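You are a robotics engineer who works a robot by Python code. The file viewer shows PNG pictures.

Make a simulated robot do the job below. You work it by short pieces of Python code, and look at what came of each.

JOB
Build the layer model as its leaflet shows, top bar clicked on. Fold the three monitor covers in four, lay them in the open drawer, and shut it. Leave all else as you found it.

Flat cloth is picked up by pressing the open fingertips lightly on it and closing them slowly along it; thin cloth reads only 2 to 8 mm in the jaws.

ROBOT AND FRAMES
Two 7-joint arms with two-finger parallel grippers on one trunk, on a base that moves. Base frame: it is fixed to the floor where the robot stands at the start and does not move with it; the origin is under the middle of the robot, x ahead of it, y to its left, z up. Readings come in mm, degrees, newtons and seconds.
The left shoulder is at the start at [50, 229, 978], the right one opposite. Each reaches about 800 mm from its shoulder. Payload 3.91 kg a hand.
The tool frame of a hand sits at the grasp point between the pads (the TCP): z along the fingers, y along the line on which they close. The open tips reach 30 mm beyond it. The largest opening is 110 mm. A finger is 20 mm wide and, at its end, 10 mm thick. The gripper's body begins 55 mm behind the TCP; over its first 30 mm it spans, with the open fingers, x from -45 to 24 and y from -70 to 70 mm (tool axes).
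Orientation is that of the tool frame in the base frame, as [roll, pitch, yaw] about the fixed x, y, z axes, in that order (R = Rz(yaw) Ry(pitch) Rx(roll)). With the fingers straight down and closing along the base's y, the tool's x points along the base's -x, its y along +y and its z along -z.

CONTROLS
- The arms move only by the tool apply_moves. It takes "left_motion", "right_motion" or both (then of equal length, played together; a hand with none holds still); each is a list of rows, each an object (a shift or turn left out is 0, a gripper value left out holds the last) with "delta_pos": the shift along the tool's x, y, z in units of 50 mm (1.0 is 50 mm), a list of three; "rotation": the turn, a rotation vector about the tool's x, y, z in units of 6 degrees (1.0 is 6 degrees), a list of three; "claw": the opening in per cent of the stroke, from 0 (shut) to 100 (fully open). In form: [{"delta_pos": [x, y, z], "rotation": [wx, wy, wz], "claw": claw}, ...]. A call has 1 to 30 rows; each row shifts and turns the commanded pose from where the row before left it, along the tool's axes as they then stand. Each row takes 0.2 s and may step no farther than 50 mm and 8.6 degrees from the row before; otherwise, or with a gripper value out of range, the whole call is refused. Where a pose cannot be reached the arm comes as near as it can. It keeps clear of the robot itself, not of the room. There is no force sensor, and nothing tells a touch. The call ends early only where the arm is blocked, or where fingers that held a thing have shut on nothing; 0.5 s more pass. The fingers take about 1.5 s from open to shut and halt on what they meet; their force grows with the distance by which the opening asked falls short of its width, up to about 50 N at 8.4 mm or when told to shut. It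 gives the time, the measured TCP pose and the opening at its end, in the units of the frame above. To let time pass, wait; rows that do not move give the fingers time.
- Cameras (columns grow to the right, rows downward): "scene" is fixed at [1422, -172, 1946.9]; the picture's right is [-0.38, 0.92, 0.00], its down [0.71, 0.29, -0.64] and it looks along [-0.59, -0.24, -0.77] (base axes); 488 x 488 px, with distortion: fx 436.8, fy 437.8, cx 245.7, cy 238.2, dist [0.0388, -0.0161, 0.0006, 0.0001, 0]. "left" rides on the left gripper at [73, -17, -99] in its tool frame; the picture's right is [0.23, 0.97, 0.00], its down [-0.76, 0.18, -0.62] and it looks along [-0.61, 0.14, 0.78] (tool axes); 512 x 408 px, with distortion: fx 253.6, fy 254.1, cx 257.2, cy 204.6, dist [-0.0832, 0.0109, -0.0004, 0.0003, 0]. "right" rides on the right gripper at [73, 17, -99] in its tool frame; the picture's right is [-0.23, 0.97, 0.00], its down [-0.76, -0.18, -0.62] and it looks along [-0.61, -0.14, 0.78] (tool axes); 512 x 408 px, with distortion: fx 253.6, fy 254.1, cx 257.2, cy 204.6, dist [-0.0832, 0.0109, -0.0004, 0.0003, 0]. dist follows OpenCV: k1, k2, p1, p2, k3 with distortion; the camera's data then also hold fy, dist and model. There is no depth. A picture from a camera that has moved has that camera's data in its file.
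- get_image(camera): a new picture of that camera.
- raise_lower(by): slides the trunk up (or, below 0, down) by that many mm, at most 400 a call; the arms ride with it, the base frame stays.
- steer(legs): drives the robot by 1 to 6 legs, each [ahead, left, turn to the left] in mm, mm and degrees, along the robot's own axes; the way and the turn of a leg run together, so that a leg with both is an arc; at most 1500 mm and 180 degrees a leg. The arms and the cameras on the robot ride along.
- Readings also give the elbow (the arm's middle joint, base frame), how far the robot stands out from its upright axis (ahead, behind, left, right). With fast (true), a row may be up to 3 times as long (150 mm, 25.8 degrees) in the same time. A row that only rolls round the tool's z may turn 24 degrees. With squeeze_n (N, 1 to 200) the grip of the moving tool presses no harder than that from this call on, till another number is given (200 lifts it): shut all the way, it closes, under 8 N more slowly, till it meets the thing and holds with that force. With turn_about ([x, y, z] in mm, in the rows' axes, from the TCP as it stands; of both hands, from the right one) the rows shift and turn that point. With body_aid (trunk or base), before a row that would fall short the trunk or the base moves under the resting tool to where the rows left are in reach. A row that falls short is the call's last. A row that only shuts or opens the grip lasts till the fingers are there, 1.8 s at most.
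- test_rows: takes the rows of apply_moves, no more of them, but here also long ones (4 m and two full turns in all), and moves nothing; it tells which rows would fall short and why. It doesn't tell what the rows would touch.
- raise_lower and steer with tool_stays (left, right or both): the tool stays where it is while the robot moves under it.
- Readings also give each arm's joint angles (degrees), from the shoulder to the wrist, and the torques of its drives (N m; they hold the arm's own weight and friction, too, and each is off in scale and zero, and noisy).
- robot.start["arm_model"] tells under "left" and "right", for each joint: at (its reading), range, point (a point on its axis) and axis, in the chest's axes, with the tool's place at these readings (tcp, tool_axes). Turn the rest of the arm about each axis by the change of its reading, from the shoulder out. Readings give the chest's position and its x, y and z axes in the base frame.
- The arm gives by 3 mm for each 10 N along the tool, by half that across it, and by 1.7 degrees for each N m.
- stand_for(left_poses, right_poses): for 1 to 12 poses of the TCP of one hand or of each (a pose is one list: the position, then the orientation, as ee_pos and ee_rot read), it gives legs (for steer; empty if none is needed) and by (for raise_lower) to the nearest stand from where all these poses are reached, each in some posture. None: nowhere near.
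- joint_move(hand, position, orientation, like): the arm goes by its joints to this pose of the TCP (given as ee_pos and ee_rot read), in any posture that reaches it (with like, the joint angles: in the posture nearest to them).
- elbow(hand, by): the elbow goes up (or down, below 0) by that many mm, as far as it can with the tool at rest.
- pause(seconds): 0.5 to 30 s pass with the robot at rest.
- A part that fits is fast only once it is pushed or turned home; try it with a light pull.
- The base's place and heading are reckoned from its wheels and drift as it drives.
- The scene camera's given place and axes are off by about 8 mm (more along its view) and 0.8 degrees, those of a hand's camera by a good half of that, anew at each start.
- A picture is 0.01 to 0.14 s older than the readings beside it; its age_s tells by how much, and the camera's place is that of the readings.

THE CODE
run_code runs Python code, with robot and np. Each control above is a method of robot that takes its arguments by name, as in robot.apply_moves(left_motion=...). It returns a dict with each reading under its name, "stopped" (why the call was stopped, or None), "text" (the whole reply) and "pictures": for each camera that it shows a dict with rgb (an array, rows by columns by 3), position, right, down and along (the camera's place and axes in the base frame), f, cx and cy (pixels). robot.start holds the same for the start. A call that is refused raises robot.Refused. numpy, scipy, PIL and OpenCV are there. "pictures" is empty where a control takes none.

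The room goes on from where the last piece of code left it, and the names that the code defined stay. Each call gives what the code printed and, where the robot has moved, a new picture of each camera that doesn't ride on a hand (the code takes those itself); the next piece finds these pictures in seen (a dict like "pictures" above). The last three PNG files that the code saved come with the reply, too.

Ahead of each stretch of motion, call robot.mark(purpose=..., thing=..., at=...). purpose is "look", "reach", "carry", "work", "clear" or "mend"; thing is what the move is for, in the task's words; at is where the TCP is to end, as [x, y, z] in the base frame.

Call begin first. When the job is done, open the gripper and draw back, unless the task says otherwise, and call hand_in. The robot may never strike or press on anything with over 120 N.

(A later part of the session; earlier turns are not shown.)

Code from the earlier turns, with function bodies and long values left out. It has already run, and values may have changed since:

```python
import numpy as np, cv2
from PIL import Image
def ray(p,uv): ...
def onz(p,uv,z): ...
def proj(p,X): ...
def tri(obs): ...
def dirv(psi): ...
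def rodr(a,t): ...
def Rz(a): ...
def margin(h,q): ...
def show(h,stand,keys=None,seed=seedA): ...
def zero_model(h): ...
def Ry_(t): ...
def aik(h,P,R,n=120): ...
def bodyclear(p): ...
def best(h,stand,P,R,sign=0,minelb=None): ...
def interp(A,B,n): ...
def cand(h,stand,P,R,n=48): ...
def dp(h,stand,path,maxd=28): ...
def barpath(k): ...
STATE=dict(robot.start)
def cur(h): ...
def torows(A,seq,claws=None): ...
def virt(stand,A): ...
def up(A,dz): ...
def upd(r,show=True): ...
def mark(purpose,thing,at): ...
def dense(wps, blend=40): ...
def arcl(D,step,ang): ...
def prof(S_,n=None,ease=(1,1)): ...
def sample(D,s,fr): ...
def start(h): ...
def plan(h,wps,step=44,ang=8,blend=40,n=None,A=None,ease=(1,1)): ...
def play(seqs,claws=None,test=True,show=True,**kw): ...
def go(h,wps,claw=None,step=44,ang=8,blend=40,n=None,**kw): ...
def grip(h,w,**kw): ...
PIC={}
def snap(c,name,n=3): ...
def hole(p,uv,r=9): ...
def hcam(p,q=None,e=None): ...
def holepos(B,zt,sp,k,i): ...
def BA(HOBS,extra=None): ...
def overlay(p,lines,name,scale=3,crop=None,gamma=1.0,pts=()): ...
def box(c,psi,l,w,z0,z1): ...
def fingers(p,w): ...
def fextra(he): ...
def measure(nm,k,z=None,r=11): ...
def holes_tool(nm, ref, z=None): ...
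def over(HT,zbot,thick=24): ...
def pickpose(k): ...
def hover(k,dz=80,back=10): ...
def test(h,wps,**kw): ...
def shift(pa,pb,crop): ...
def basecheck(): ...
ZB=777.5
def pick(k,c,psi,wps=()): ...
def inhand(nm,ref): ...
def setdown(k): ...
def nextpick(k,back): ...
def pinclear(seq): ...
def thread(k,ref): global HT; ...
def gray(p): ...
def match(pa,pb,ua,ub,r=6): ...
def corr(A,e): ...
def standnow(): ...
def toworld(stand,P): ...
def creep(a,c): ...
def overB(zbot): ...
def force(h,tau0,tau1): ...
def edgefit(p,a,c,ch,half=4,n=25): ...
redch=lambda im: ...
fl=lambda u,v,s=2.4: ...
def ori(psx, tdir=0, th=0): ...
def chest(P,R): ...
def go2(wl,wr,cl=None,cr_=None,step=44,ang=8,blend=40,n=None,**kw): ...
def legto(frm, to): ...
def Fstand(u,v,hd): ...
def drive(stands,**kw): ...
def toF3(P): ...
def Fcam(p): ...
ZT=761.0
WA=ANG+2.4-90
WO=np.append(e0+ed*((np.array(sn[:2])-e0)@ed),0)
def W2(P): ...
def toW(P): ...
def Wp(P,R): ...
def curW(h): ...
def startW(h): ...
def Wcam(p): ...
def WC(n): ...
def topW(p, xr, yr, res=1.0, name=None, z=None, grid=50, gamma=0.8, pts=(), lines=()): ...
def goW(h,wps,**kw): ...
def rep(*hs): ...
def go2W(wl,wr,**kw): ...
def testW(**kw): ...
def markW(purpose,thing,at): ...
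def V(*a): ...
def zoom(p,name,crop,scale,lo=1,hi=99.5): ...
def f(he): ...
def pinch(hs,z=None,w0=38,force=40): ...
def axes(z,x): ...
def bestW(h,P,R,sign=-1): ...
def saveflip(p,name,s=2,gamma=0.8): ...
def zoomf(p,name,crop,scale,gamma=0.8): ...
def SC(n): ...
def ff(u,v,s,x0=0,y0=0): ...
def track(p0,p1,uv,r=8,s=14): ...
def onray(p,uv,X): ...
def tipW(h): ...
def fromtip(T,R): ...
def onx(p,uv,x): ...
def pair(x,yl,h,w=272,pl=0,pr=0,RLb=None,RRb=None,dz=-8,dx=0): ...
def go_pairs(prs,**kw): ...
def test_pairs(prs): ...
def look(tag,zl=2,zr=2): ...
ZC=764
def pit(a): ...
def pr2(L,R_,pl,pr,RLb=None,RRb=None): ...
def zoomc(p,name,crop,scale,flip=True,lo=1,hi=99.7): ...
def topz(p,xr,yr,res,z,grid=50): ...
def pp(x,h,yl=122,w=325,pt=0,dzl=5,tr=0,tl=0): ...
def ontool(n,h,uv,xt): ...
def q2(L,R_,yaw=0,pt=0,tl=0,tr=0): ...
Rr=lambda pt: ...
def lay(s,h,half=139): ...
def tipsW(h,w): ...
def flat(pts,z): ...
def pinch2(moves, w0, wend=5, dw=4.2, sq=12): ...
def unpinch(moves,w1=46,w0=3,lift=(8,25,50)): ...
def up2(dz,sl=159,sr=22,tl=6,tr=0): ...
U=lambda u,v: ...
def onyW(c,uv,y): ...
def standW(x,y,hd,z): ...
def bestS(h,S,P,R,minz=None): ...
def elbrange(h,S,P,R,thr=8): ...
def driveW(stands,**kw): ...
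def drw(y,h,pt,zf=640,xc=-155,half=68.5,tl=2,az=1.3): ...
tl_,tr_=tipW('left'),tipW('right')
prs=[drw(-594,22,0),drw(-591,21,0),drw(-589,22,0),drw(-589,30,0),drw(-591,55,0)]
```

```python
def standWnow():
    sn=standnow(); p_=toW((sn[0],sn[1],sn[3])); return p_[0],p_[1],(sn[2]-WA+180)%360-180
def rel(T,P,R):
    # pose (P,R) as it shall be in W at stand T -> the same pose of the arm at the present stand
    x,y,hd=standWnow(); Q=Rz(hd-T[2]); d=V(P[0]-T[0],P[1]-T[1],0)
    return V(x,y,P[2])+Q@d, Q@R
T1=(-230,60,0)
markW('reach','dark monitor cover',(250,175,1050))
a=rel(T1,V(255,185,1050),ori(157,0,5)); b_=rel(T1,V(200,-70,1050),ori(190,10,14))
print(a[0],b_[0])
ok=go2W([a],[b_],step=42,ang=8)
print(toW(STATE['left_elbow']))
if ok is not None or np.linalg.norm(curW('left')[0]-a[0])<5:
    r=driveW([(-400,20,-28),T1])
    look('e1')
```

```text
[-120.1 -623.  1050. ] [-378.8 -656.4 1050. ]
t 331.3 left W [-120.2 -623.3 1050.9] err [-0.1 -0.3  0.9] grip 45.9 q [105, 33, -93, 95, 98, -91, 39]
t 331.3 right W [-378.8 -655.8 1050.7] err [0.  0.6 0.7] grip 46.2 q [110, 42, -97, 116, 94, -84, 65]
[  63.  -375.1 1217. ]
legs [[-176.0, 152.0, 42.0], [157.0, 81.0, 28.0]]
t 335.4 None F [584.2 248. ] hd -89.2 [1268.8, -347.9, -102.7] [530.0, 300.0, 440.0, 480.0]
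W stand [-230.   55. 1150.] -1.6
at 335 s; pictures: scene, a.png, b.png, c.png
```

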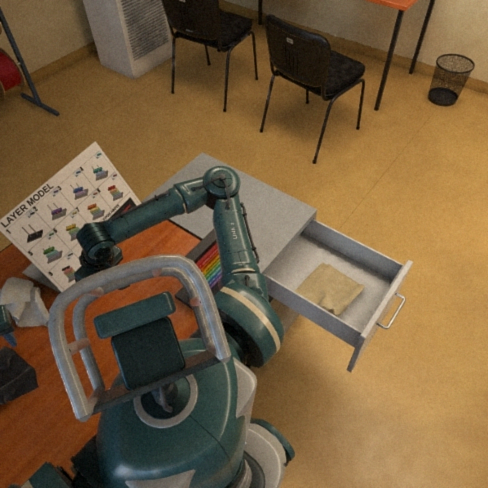

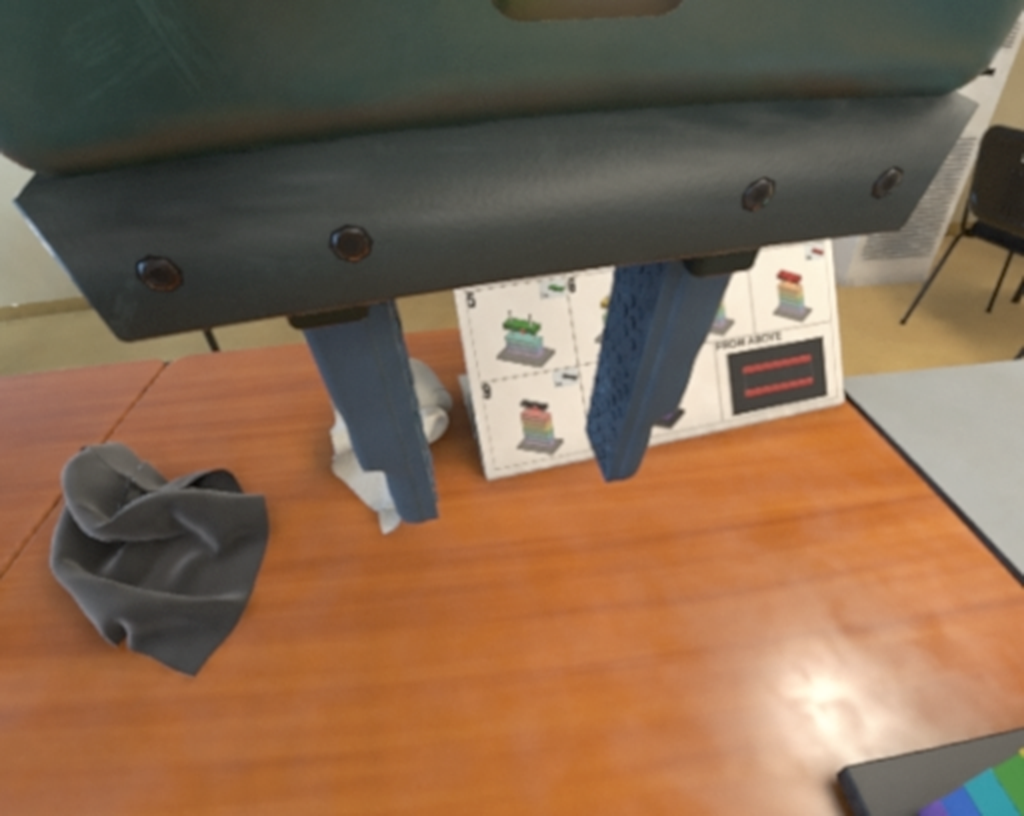

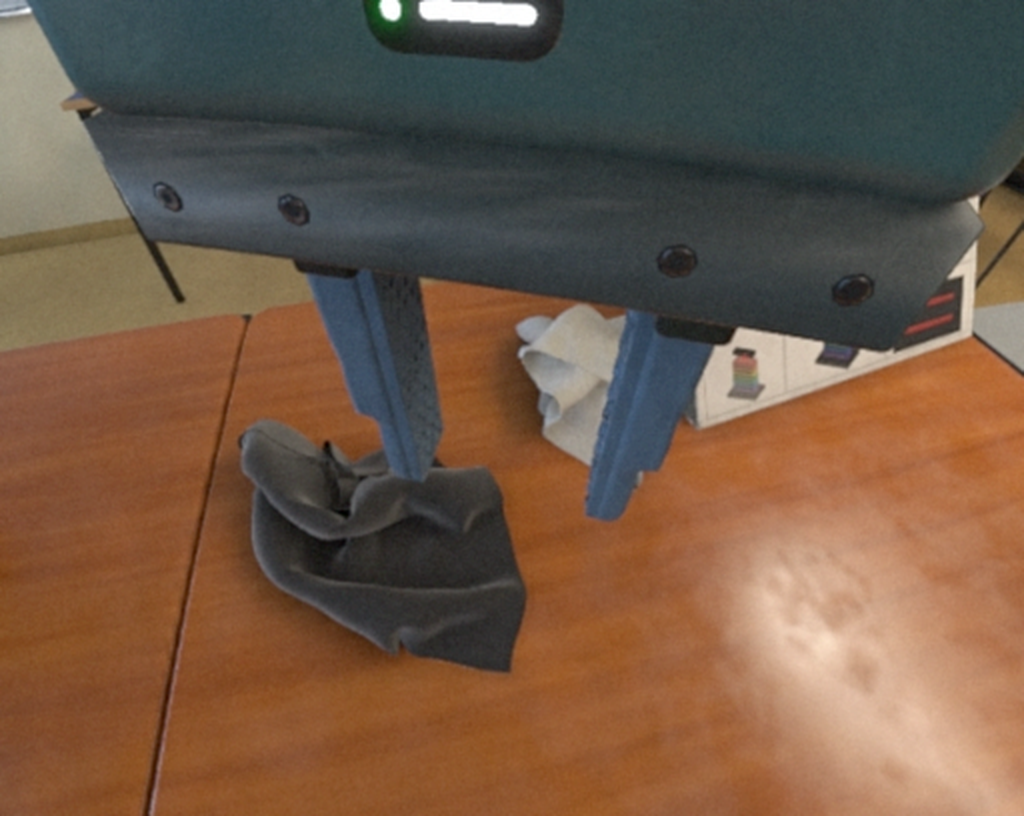

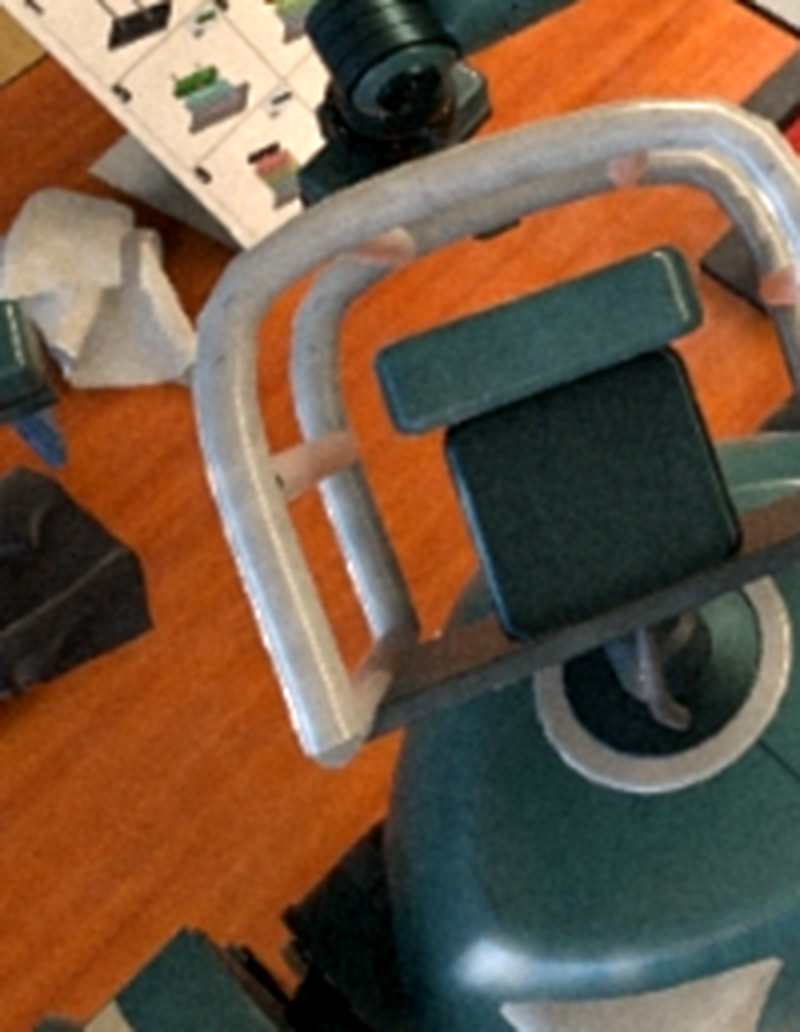

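```python
cl1,cr1=WC('e1l'),WC('e1r')
print('dark',onz(cl1,ff(511,671,2),ZC-1).round(1),onz(cr1,ff(195,675,2),ZC-1).round(1))
print('leaflet',onz(cl1,ff(698,429,2),ZT).round(1),onz(cr1,ff(488,480,2),ZT).round(1),'old',onz(WC('k4r'),ff(590,521,2),ZT).round(1))
print('leaflet R',onz(cl1,ff(971,336,2),ZT).round(1),onz(cr1,ff(845,404,2),ZT).round(1),'old',onz(WC('m5r'),ff(978,288,2),ZT).round(1))
print('plate',onz(cr1,ff(843,770,2),ZB).round(1),'old',onz(WC('m5r'),ff(864,557,2),ZB).round(1))
print('seam',onz(cl1,ff(148,812,2),ZT).round(1),onz(cl1,ff(245,320,2),ZT).round(1))
topW(cl1,(230,680),(50,430),0.45,'a.png',z=ZC,gamma=0.6); zoomf(PIC['e1l'],'b.png',(105,195,285,350),6,0.55); zoomf(PIC['e1r'],'c.png',(10,205,150,350),7,0.55)
```

```text
dark [276.8 164.6 763. ] [278.9 161.3 763. ]
leaflet [456.6 -65.3 761. ] [456.5 -67.1 761. ] old [458.5 -72.2 761. ]
leaflet R [ 520.6 -489.3  761. ] [ 519.1 -485.   761. ] old [ 527.4 -488.5  761. ]
plate [ 172.3 -265.5  777.5] old [ 176.8 -268.9  777.5]
seam [235.5 406.1 761. ] [752.7 412.9 761. ]
at 335 s; pictures: a.png, b.png, c.png
```

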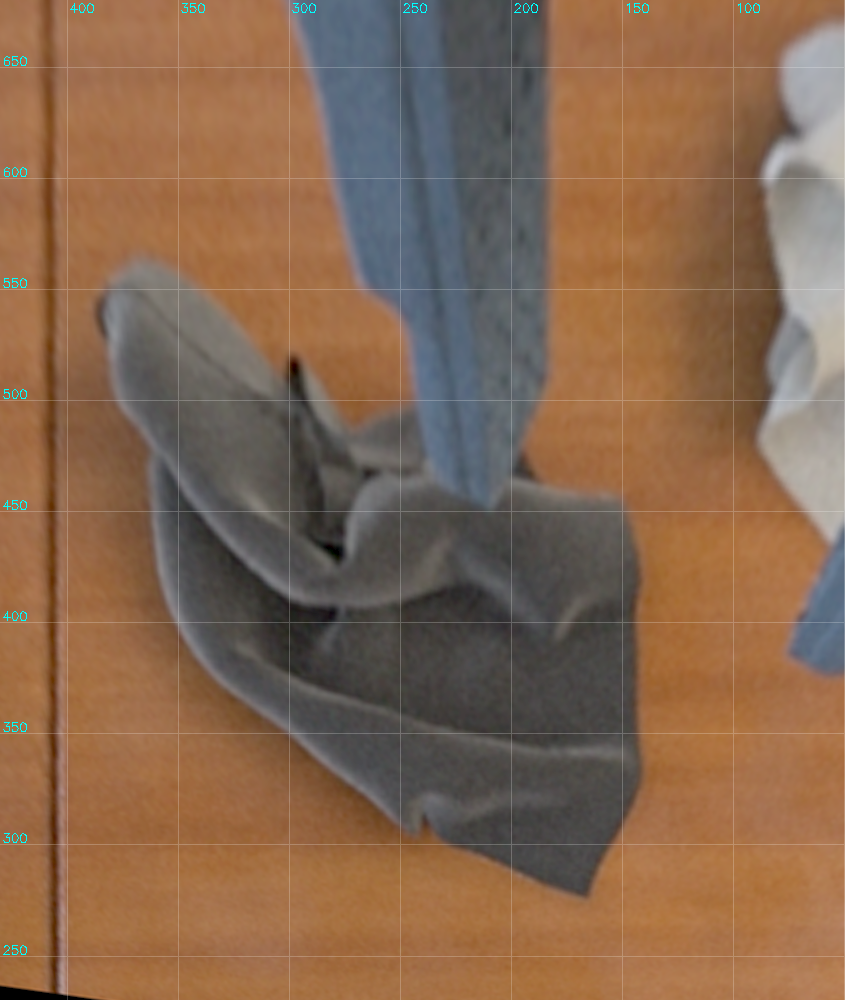

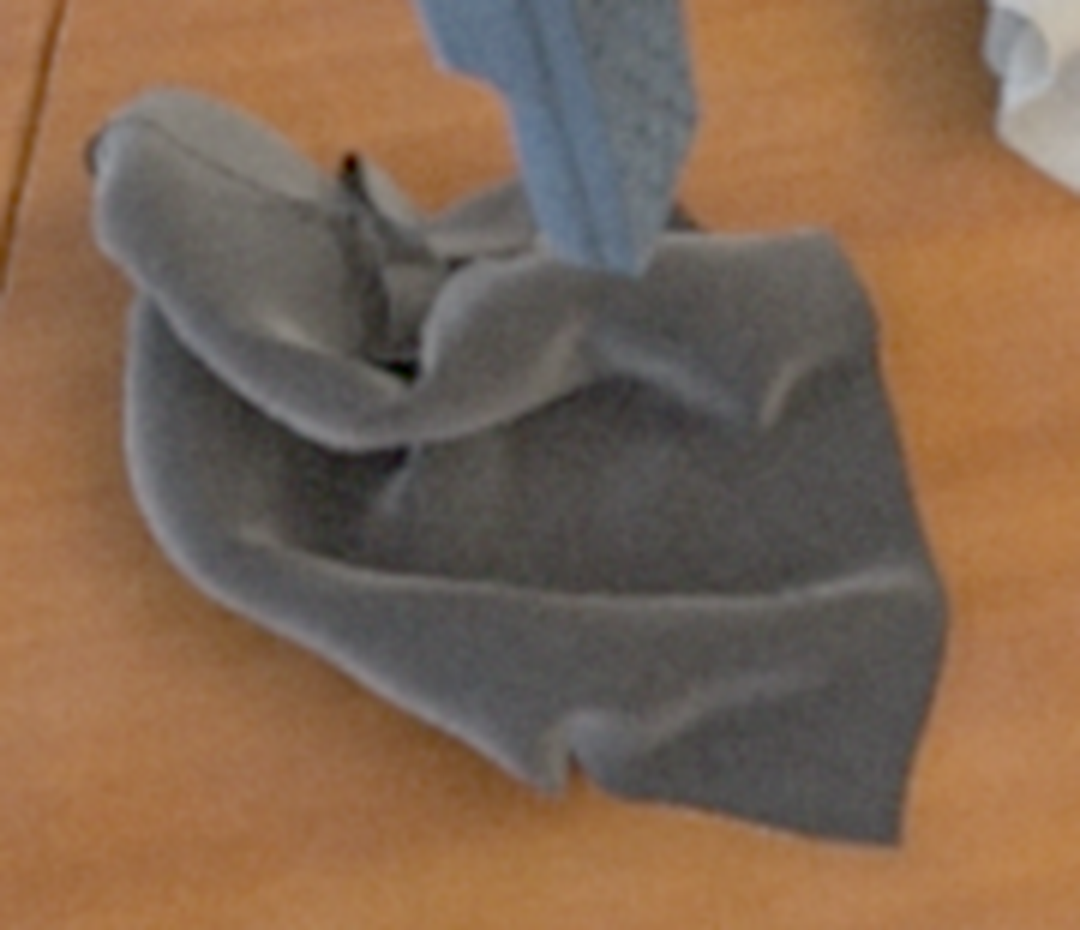

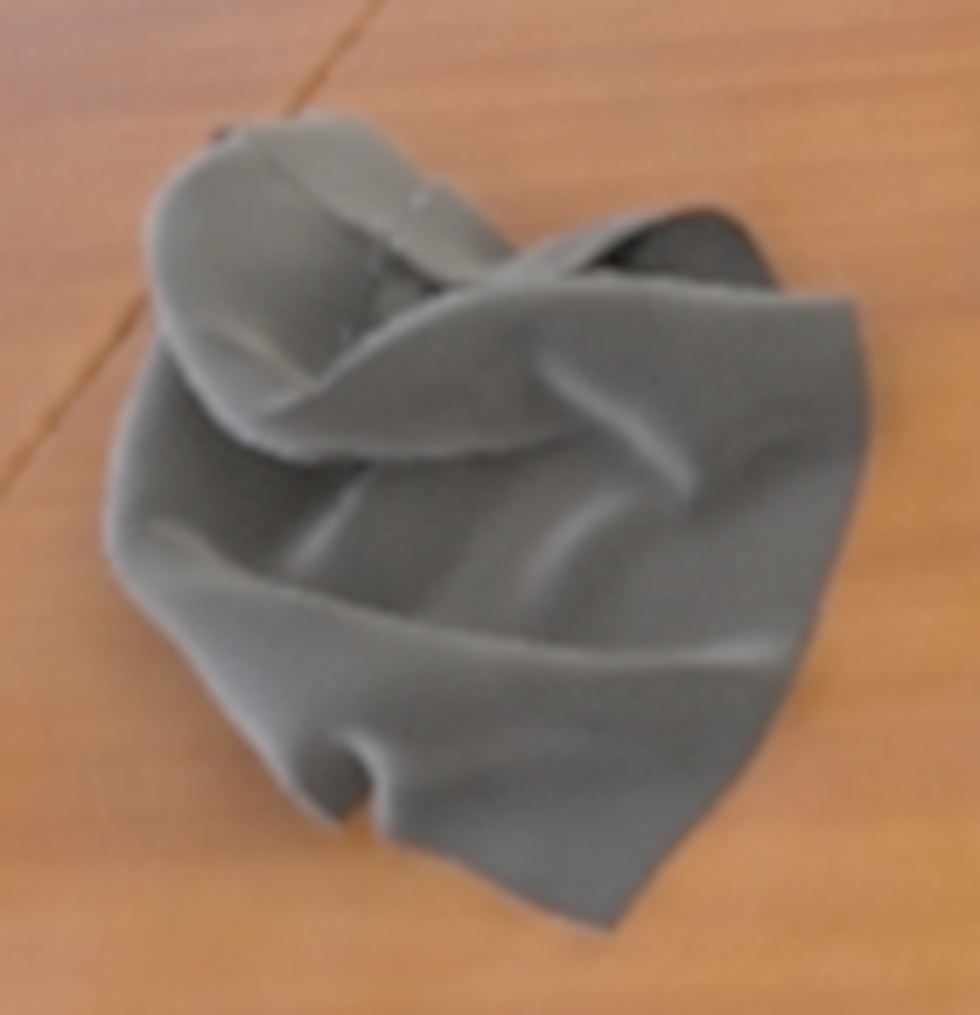

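```python
WO=WO+Rz(WA)@V(-5,4,0)
K0=V(283,159,0); dg=24; cK=K0+36*dirv(dg)
goW('left',[(V(300,178,880),ori(192)),(V(cK[0],cK[1],814),ori(dg+180))],claw=37,step=40)
p=snap('left','e2l',3); saveflip(p,'a.png',2,0.6)
topW(WC('e2l'),(260,380),(110,240),0.2,'b.png',z=ZC-1,pts=tipsW('left',37),grid=20,gamma=0.55)
```

```text
t 337.5 left W [315.7 174.3 814. ] err [-0.2  0.7  0. ] grip 37.4 q [81, 24, -103, 72, 88, -72, 75]
at 338 s; pictures: scene, a.png, b.png
```

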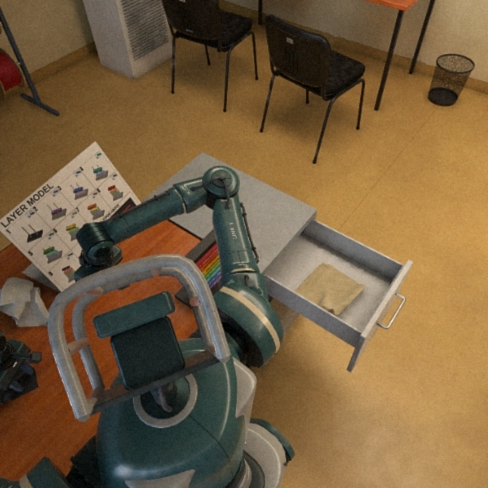

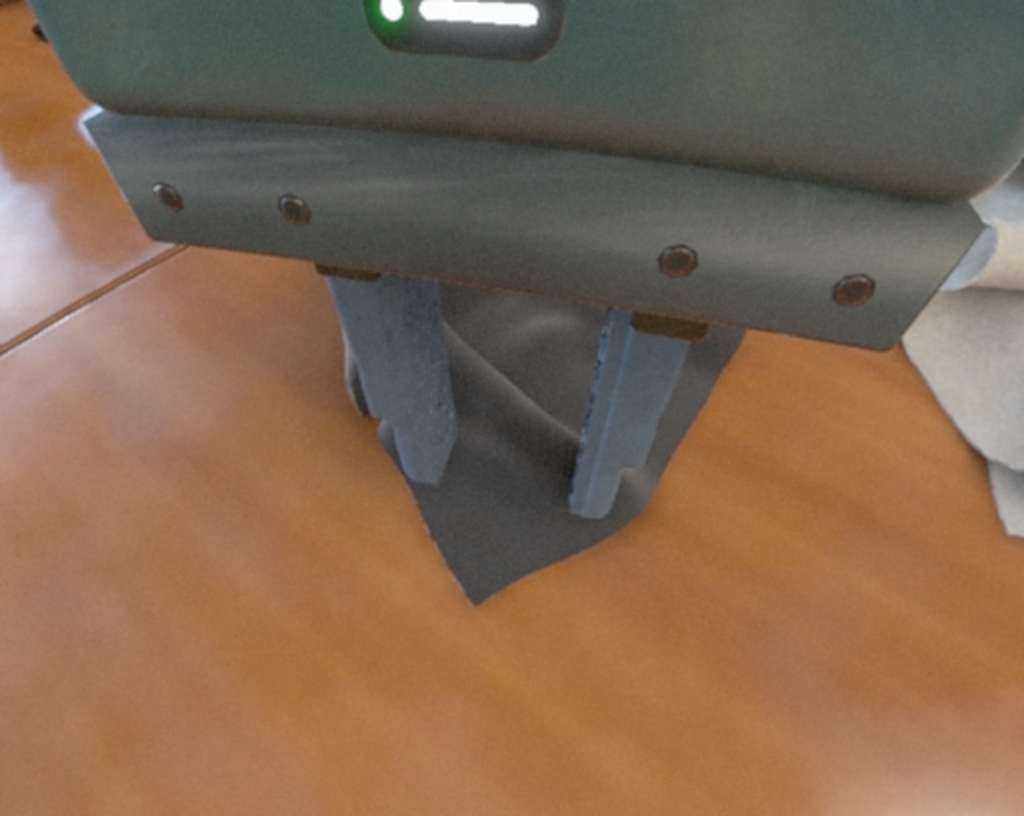

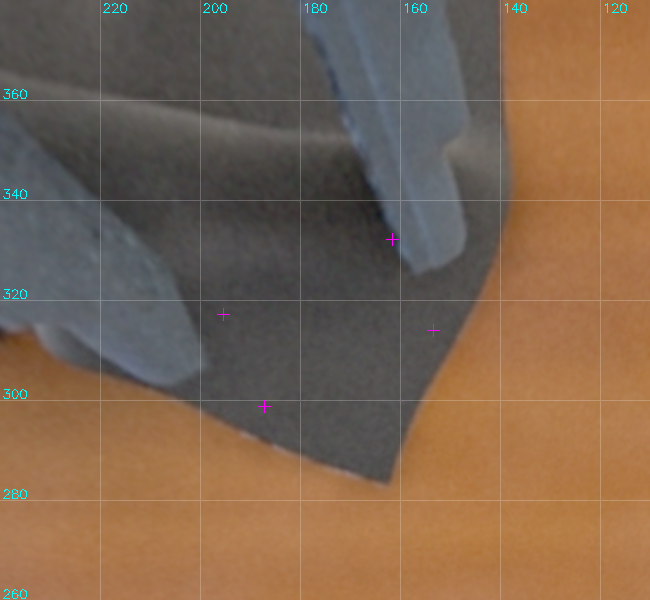

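```python
goW('left',[(V(315.5,175.5,792.3),ori(dg+180))],n=3)
ez=curW('left')[0][2]-792.3
if ez>1.6:
    grip('left',0,squeeze_n=6)
p=snap('left','e3l',2); saveflip(p,'a.png',2,0.6); rep('left')
```

```text
t 338.6 left W [315.9 175.7 795.9] err [0.4 0.2 3.6] grip 37.4 q [79, 24, -103, 70, 86, -70, 74]
t 341.1 left [1286.9 -901.1  795.9] err [-0.1 -0.6  3.6] [-0.2  0.2 -0.2] grip 2.6 q [  79.   24. -103.   70.   86.  -70.   74.] chest z 1150.1
t 341.1 left W [316.1 175.5 795.9] err [0.6 0.  3.6] grip 2.6 q [79, 24, -103, 70, 86, -70, 74]
at 341 s; pictures: scene, a.png
```

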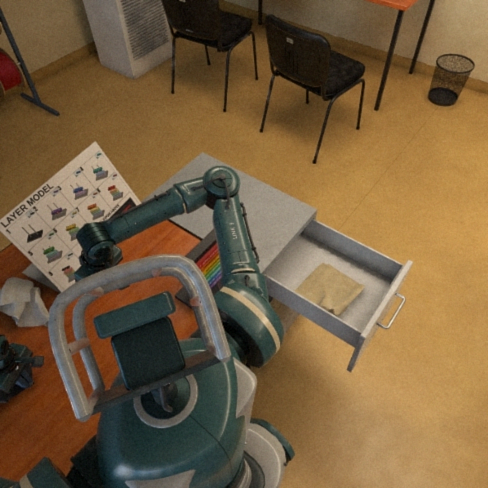

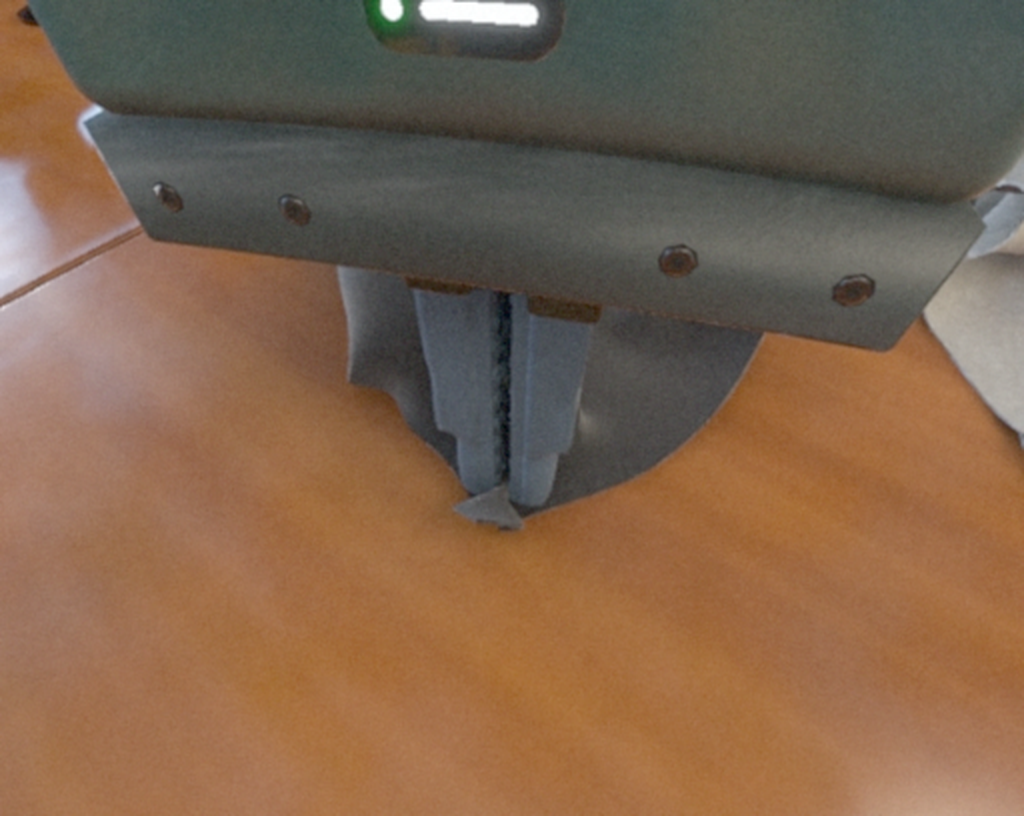

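```python
markW('work','dark monitor cover: lift by a corner so that it hangs',(270,150,1240))
wl=[(V(322,182,900),ori(170)),(V(320,185,1060),ori(80,0,20)),(V(270,150,1240),ori(-10,-10,58))]
wr=[(V(170,-90,1010),ori(205,25,30)),(V(130,-80,960),ori(232,52,52))]
print(testW(left=wl,right=wr),bestW('left',*wl[-1]),bestW('right',*wr[-1]))
```

```text
Traceback (most recent call last):
  File "code158", line 4, in <module>
    print(testW(left=wl,right=wr),bestW('left',*wl[-1]),bestW('right',*wr[-1]))
          ~~~~~^^^^^^^^^^^^^^^^^^
  File "code75", line 9, in testW
    return robot.test_rows(**{h+'_motion':torows(start(h),[Wp(*w) for w in wps]) for h,wps in kw.items()})['text']
           ~~~~~~~~~~~~~~~^^^^^^^^^^^^^^^^^^^^^^^^^^^^^^^^^^^^^^^^^^^^^^^^^^^^^^^^^^^^^^^^^^^^^^^^^^^^^^^^
Refused: give rows for one hand, or as many for the one as for the other
at 341 s; pictures: none, as the robot has not moved
```

```python
print(testW(left=wl),testW(right=wr),bestW('left',*wl[-1]),bestW('right',*wr[-1]))
```

```text
every row is in reach every row is in reach (27, [110, 40, -73, 117, 63, -87, -113]) (1, [121, 61, -145, 143, 22, -23, 69])
at 341 s; pictures: scene
```

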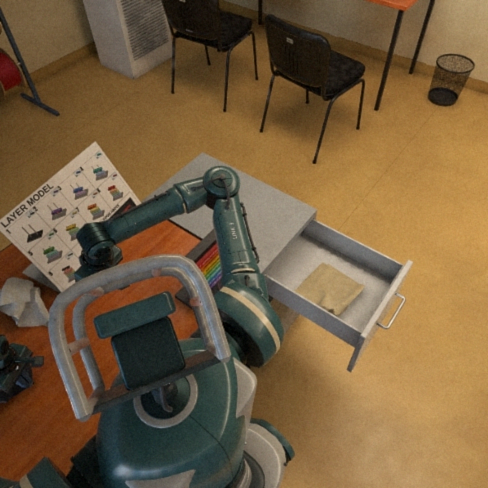

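```python
wr=[(V(205,-80,1010),ori(215,35,30)),(V(200,-65,965),ori(250,70,52))]
print(bestW('right',*wr[-1]))
go2W(wl,wr,cr_=39,step=34,ang=8,blend=80,squeeze_n=15)
robot.pause(seconds=2.5)
look('e4'); saveflip(PIC['e4r'],'a.png',2,0.6); saveflip(PIC['e4l'],'b.png',2,0.6); rep('left')
```

```text
(24, [102, 58, -118, 120, 110, -22, -29])
t 347.5 left W [ 269.9  150.4 1240.5] err [-0.1  0.4  0.5] grip 1.9 q [127, 42, -94, 117, 70, -75, -107]
t 347.5 right W [200.3 -64.7 964.8] err [ 0.3  0.3 -0.2] grip 40.0 q [84, 61, -97, 120, 100, -31, -23]
t 347.5 left W [ 269.9  150.4 1240.5] err [-0.1  0.4  0.5] grip 1.9 q [127, 42, -94, 117, 70, -75, -107]
at 351 s; pictures: scene, c.png, a.png, b.png
```

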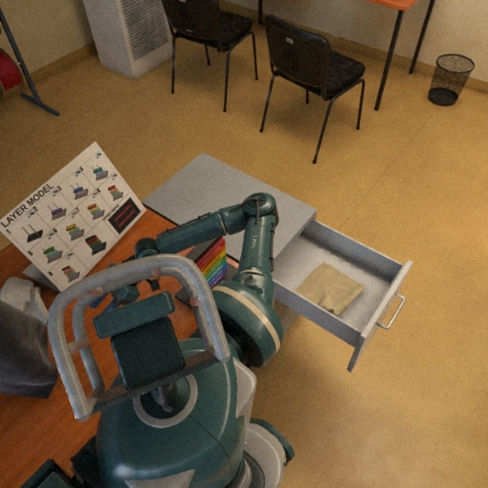

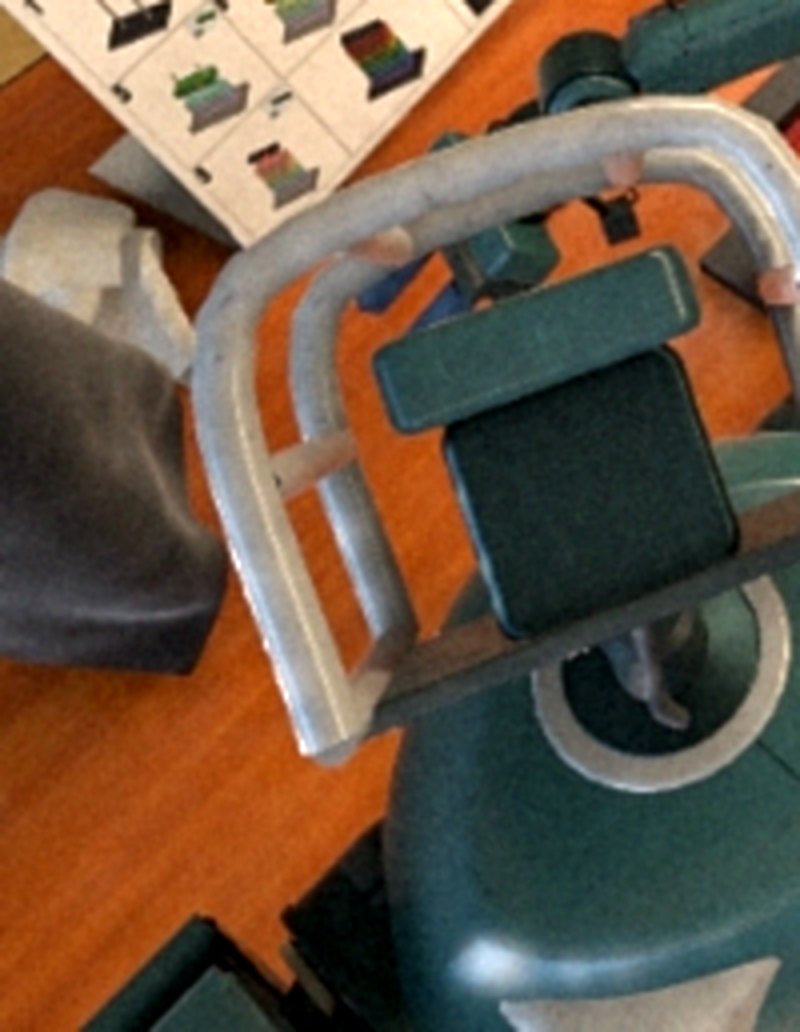

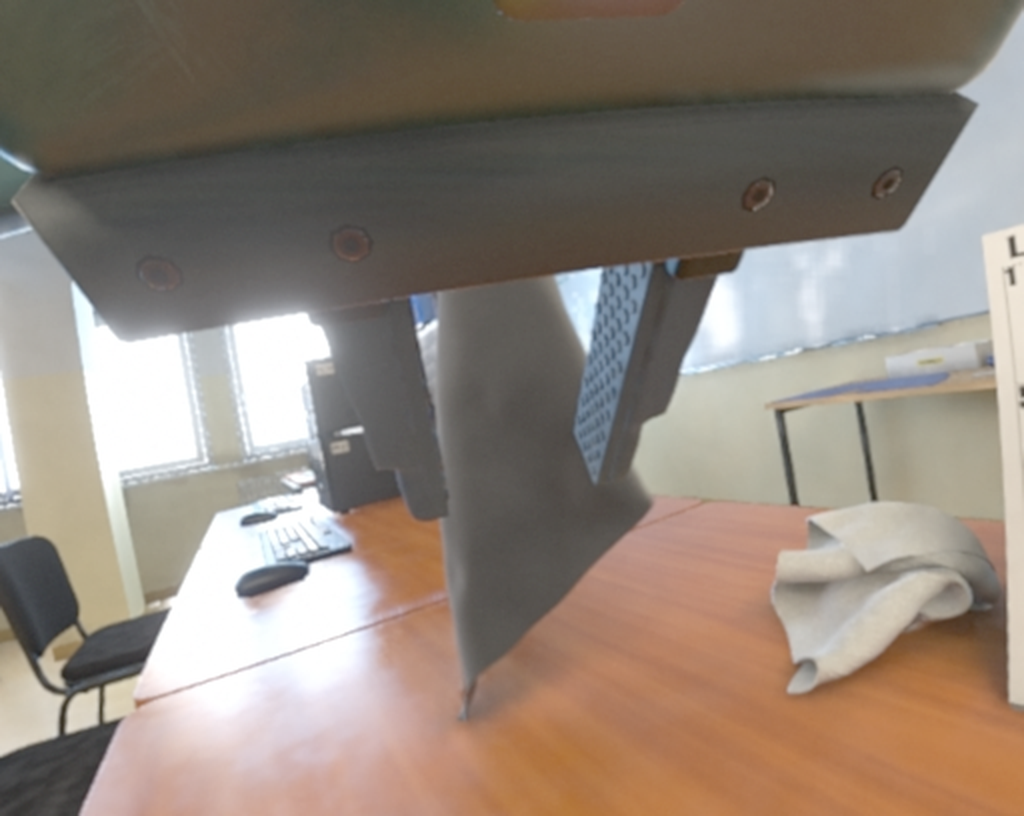

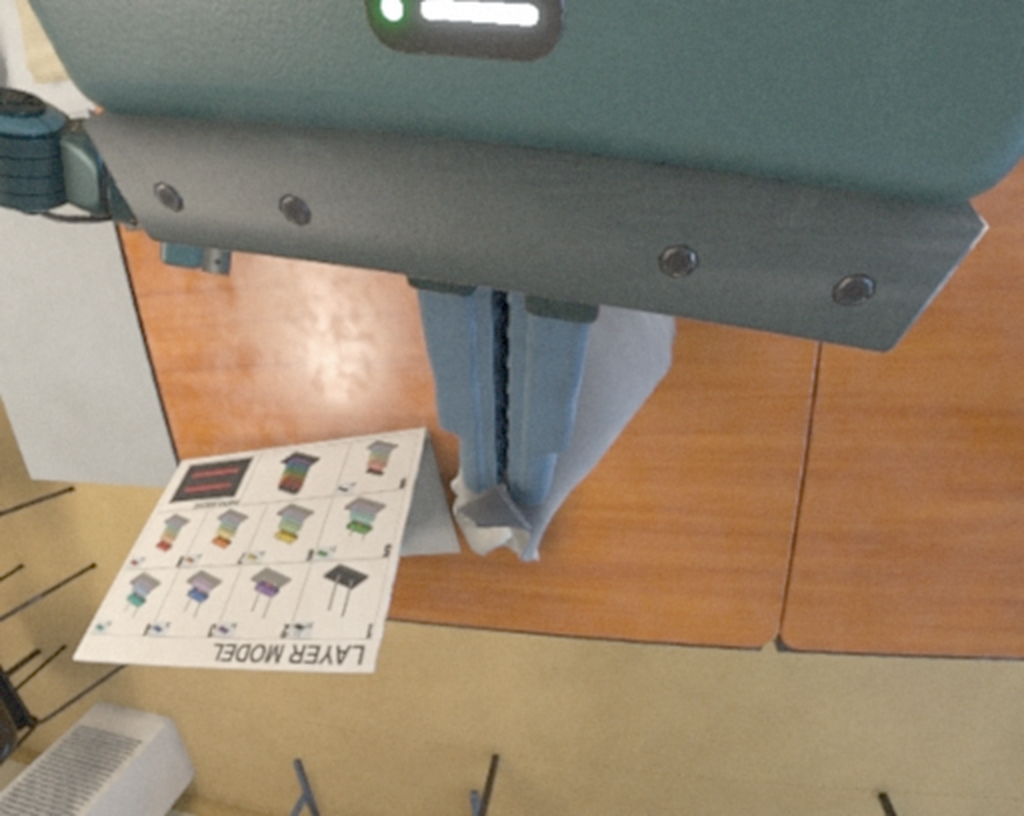

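```python
ps=snap('scene','e5s',4); zoomc
a_=(255*(ps['rgb'][280:420,0:90]/255.)**0.6).astype(np.uint8); Image.fromarray(a_).resize((630,980),Image.LANCZOS).save('a.png')
pr_=snap('right','e5r',4); zoomf(pr_,'b.png',(190,120,350,380),4,0.6)
sc=SC('e5s'); cr1=WC('e5r'); cl1=WC('e4l')
print('bottom',tri([(cr1,ff(461,718,2)),(sc,(56,368))]))
print('right flap',tri([(cr1,ff(654,503,2)),(sc,(42,324))]))
print('left flap',tri([(cl1,ff(674,340,2)),(sc,(47.5,398))]),tri([(cl1,ff(674,370,2)),(sc,(47.5,398))]),tri([(cl1,ff(676,318,2)),(sc,(47.5,398))]))
for t in range(300,460,20):
    X=np.array(cr1['position'])+ray(cr1,ff(654,503,2))*t; print(t,X.round(),proj(sc,X).round(),round(np.linalg.norm(X-tipW('left'))))
```

```text
bottom (array([237.2, 102.1, 807.4]), [array([-11.3,  15.7]), array([6. , 4.9])])
right flap (array([341.7,  52.2, 893.5]), [array([ 1.1, -1.1]), array([-0.2, -0.7])])
left flap (array([357.8, 214.6, 603. ]), [array([18.4,  7.3]), array([-19.8,   9. ])]) (array([414.9, 219.6, 521.7]), [array([18.6,  9.2]), array([-22.4,   8.5])]) (array([320.5, 212.4, 660.2]), [array([18.9,  6.6]), array([-18.8,   9.2])])
300 [336.  44. 897.] [[ 45. 321.]] 345
320 [349.  58. 892.] [[ 38. 324.]] 347
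340 [362.  73. 888.] [[ 31. 326.]] 351
360 [375.  87. 883.] [[ 25. 328.]] 355
380 [388. 102. 878.] [[ 18. 330.]] 361
400 [401. 116. 874.] [[ 11. 332.]] 367
420 [414. 131. 869.] [[  4. 335.]] 375
440 [427. 145. 865.] [[ -3. 337.]] 383
at 352 s; pictures: a.png, b.png
```

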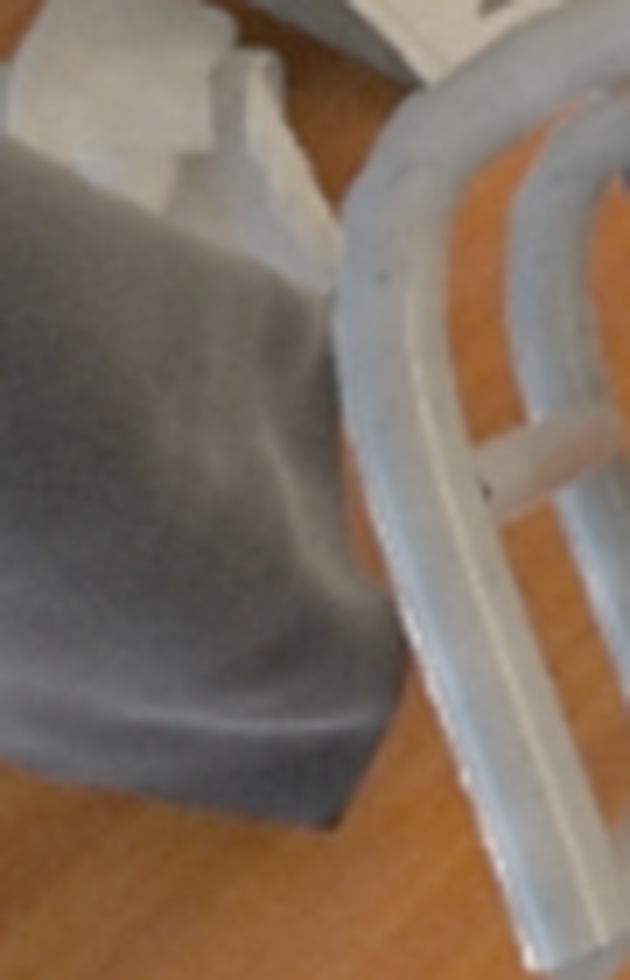

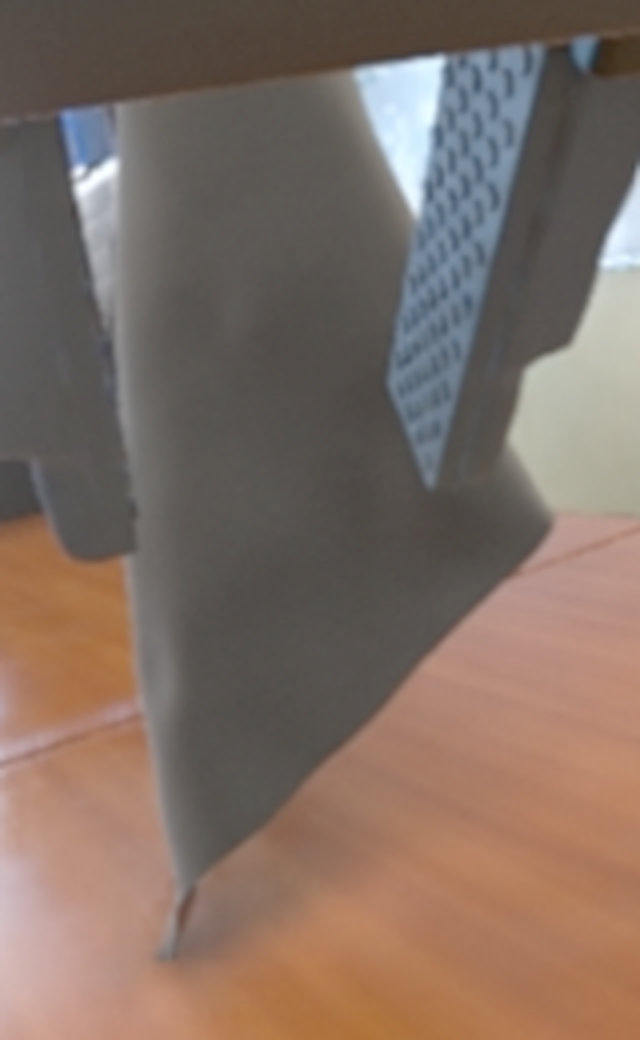

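```python
markW('work','dark monitor cover: turn its corners toward the right hand',(262,165,1262))
wl=[(V(268,158,1262),ori(-55,-55,58)),(V(262,165,1262),ori(-108,-108,58))]
print(testW(left=wl),bestW('left',*wl[-1]))
goW('left',wl,step=30,ang=6)
robot.pause(seconds=3)
look('e6'); saveflip(PIC['e6r'],'a.png',2,0.6); saveflip(PIC['e6l'],'b.png',2,0.6); rep('left')
```

```text
left hand would fall short: row 2 (row 2: joint 7 at its end (1 is at the shoulder); short by 9.0 mm and 52.0 degrees; another posture of the arm reaches the last pose; with body_aid the robot looks for a place from which the rows are in reach) (21, [101, 37, -67, 69, 142, -94, 124])
NOT RUN: left hand would fall short: row 10, 11, 12, 13, 14, 15, 16, 17, 18 (row 10: joint 7 at its end (1 is at the shoulder); short by 1.0 mm and 5.0 degrees; another posture of the arm reaches the last pose; with body_aid the robot looks for a place from which the rows are in reach)
t 347.5 left W [ 269.9  150.4 1240.5] err [-0.1  0.4  0.5] grip 1.9 q [127, 42, -94, 117, 70, -75, -107]
at 355 s; pictures: scene, c.png, a.png, b.png
```

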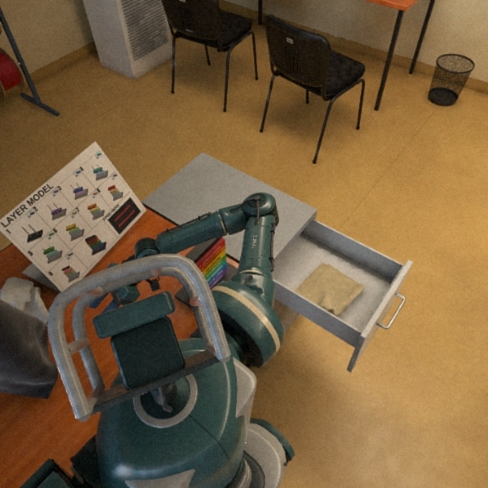

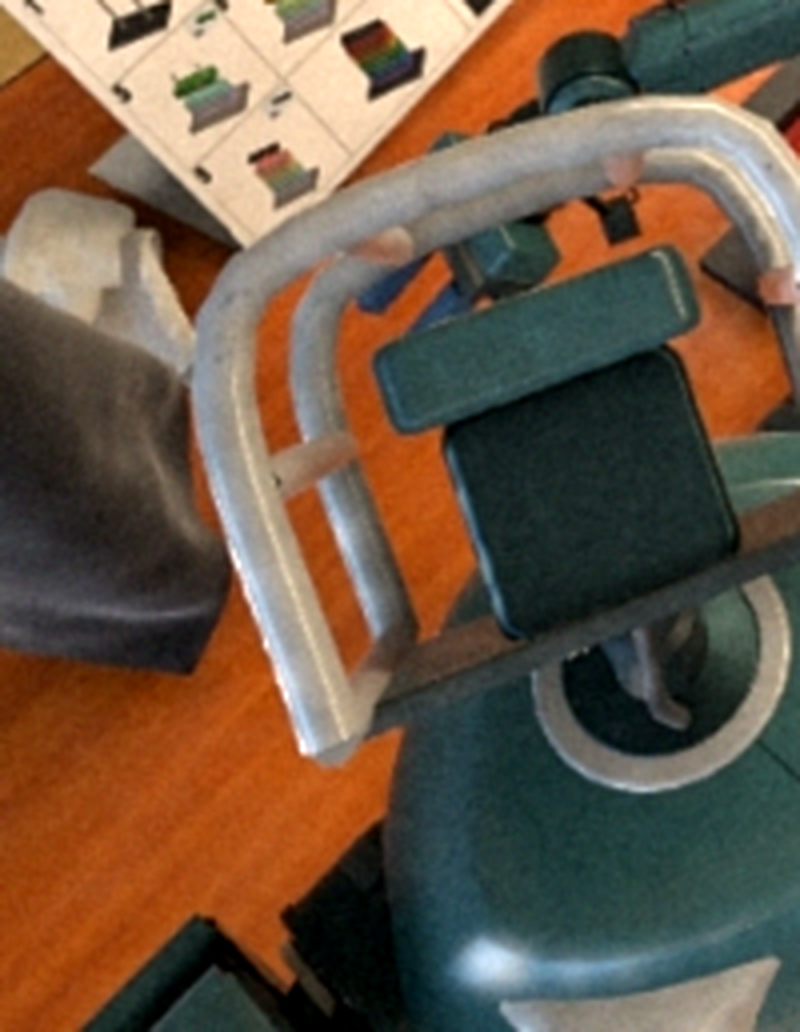

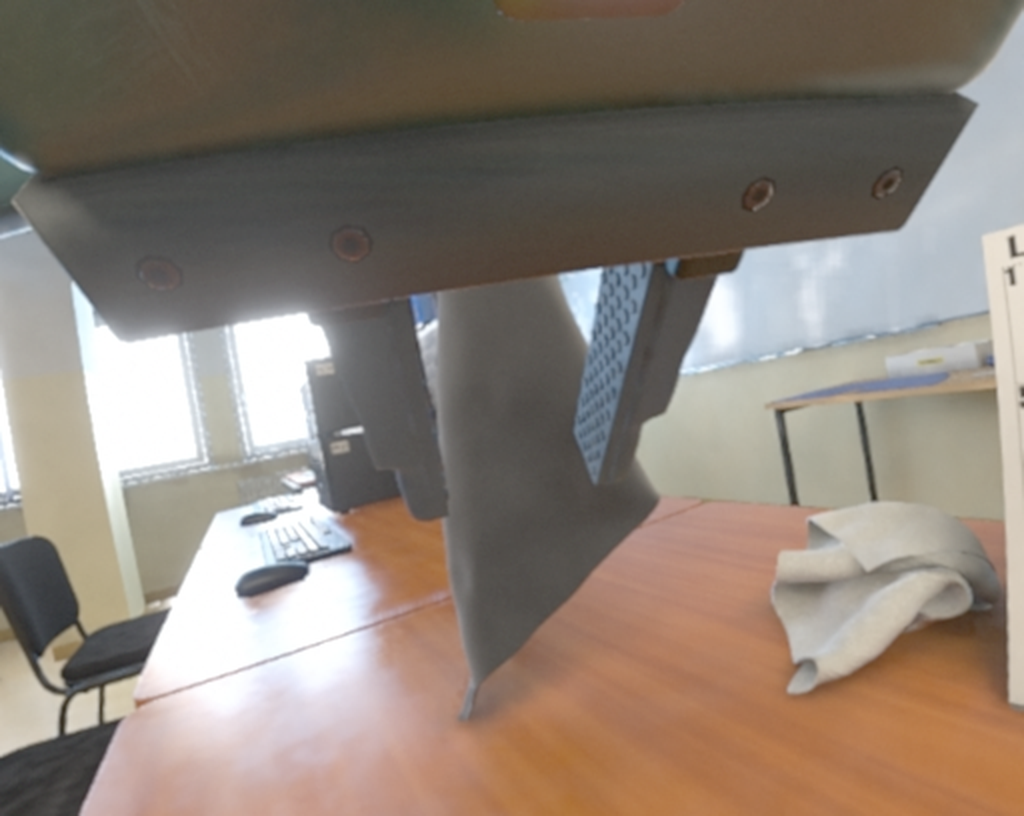

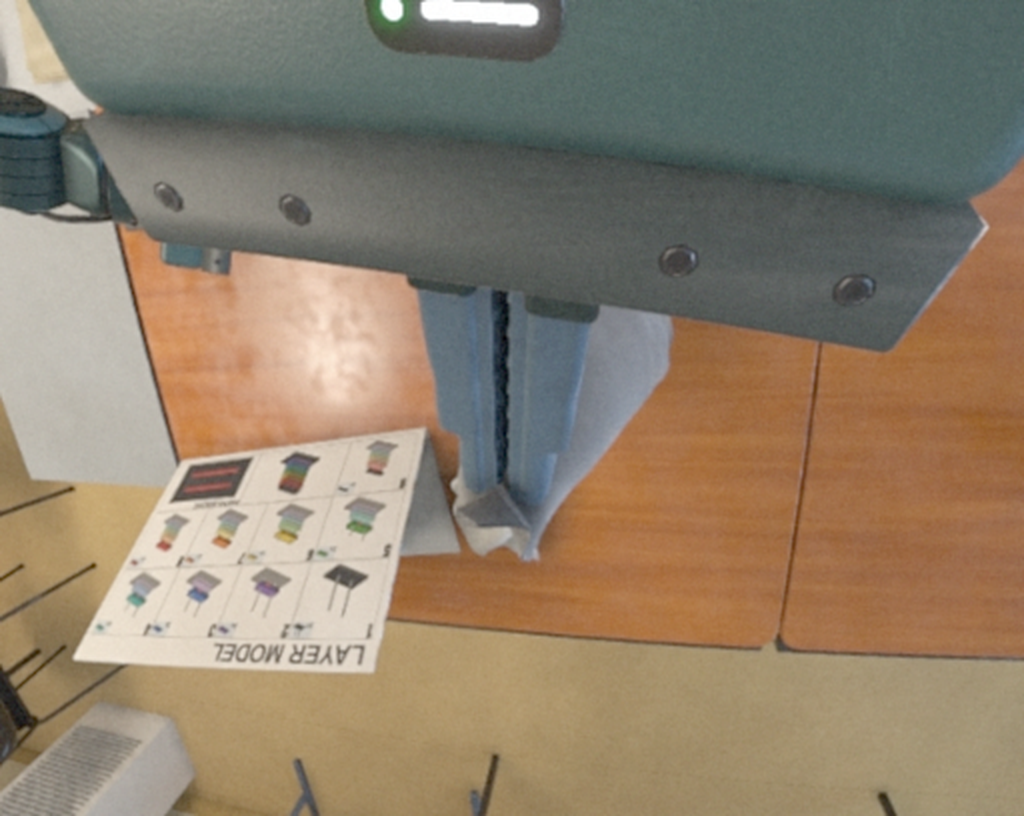

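```python
out=[]
for psx in (175,195):
  for th in (0,15,25,35,45):
    for td in (-90,-60,-30,0,30):
      for x in (250,300):
        sc_,q=bestW('left',V(x,120,1240),ori(psx,td,th)); out.append((sc_,psx,th,td,x,q))
for th in (0,15,25,35,45):
    print(sorted([o for o in out if o[2]==th],key=lambda o:-o[0])[:3])
```

```text
[(20, 175, 0, -90, 250, [142, 12, -124, 68, 143, -95, 40]), (20, 175, 0, -60, 250, [142, 12, -124, 68, 143, -95, 40]), (20, 175, 0, -30, 250, [142, 12, -124, 68, 143, -95, 40])]
[(30, 175, 15, -60, 250, [137, 25, -110, 80, 133, -85, 48]), (30, 175, 15, -30, 250, [140, 24, -111, 83, 127, -85, 51]), (30, 175, 15, -30, 300, [137, 18, -115, 70, 129, -85, 42])]
[(36, 175, 25, -60, 250, [134, 32, -103, 87, 128, -78, 51]), (36, 175, 25, -30, 300, [132, 26, -104, 80, 116, -79, 50]), (36, 195, 25, -60, 250, [134, 32, -103, 87, 128, -78, 71])]
[(42, 175, 35, -60, 250, [125, 39, -92, 94, 119, -73, 56]), (42, 195, 35, -60, 250, [125, 39, -92, 94, 119, -73, 76]), (41, 175, 35, -30, 300, [129, 32, -99, 90, 105, -72, 57])]
[(45, 175, 45, -30, 300, [121, 37, -89, 99, 91, -69, 64]), (45, 195, 45, -30, 300, [121, 37, -89, 99, 91, -69, 84]), (43, 175, 45, -60, 250, [110, 44, -74, 101, 107, -71, 61])]
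at 355 s; pictures: none, as the robot has not moved
```

```python
wl=[(V(272,140,1265),ori(55,-20,38)),(V(272,130,1272),ori(125,-35,24)),(V(272,120,1266),ori(185,-45,16))]
print(testW(left=wl),bestW('left',*wl[-1]))
goW('left',wl,step=30,ang=8)
robot.pause(seconds=3)
look('e6'); saveflip(PIC['e6r'],'a.png',2,0.6); saveflip(PIC['e6l'],'b.png',2,0.6); rep('left')
```

```text
every row is in reach (29, [141, 20, -115, 72, 135, -85, 53])
t 360.9 left W [ 272.4  119.4 1266.1] err [ 0.4 -0.6  0.1] grip 1.9 q [129, 23, -95, 72, 119, -95, 60]
t 360.9 left W [ 272.4  119.4 1266.1] err [ 0.4 -0.6  0.1] grip 1.9 q [129, 23, -95, 72, 119, -95, 60]
at 364 s; pictures: scene, c.png, a.png, b.png
```

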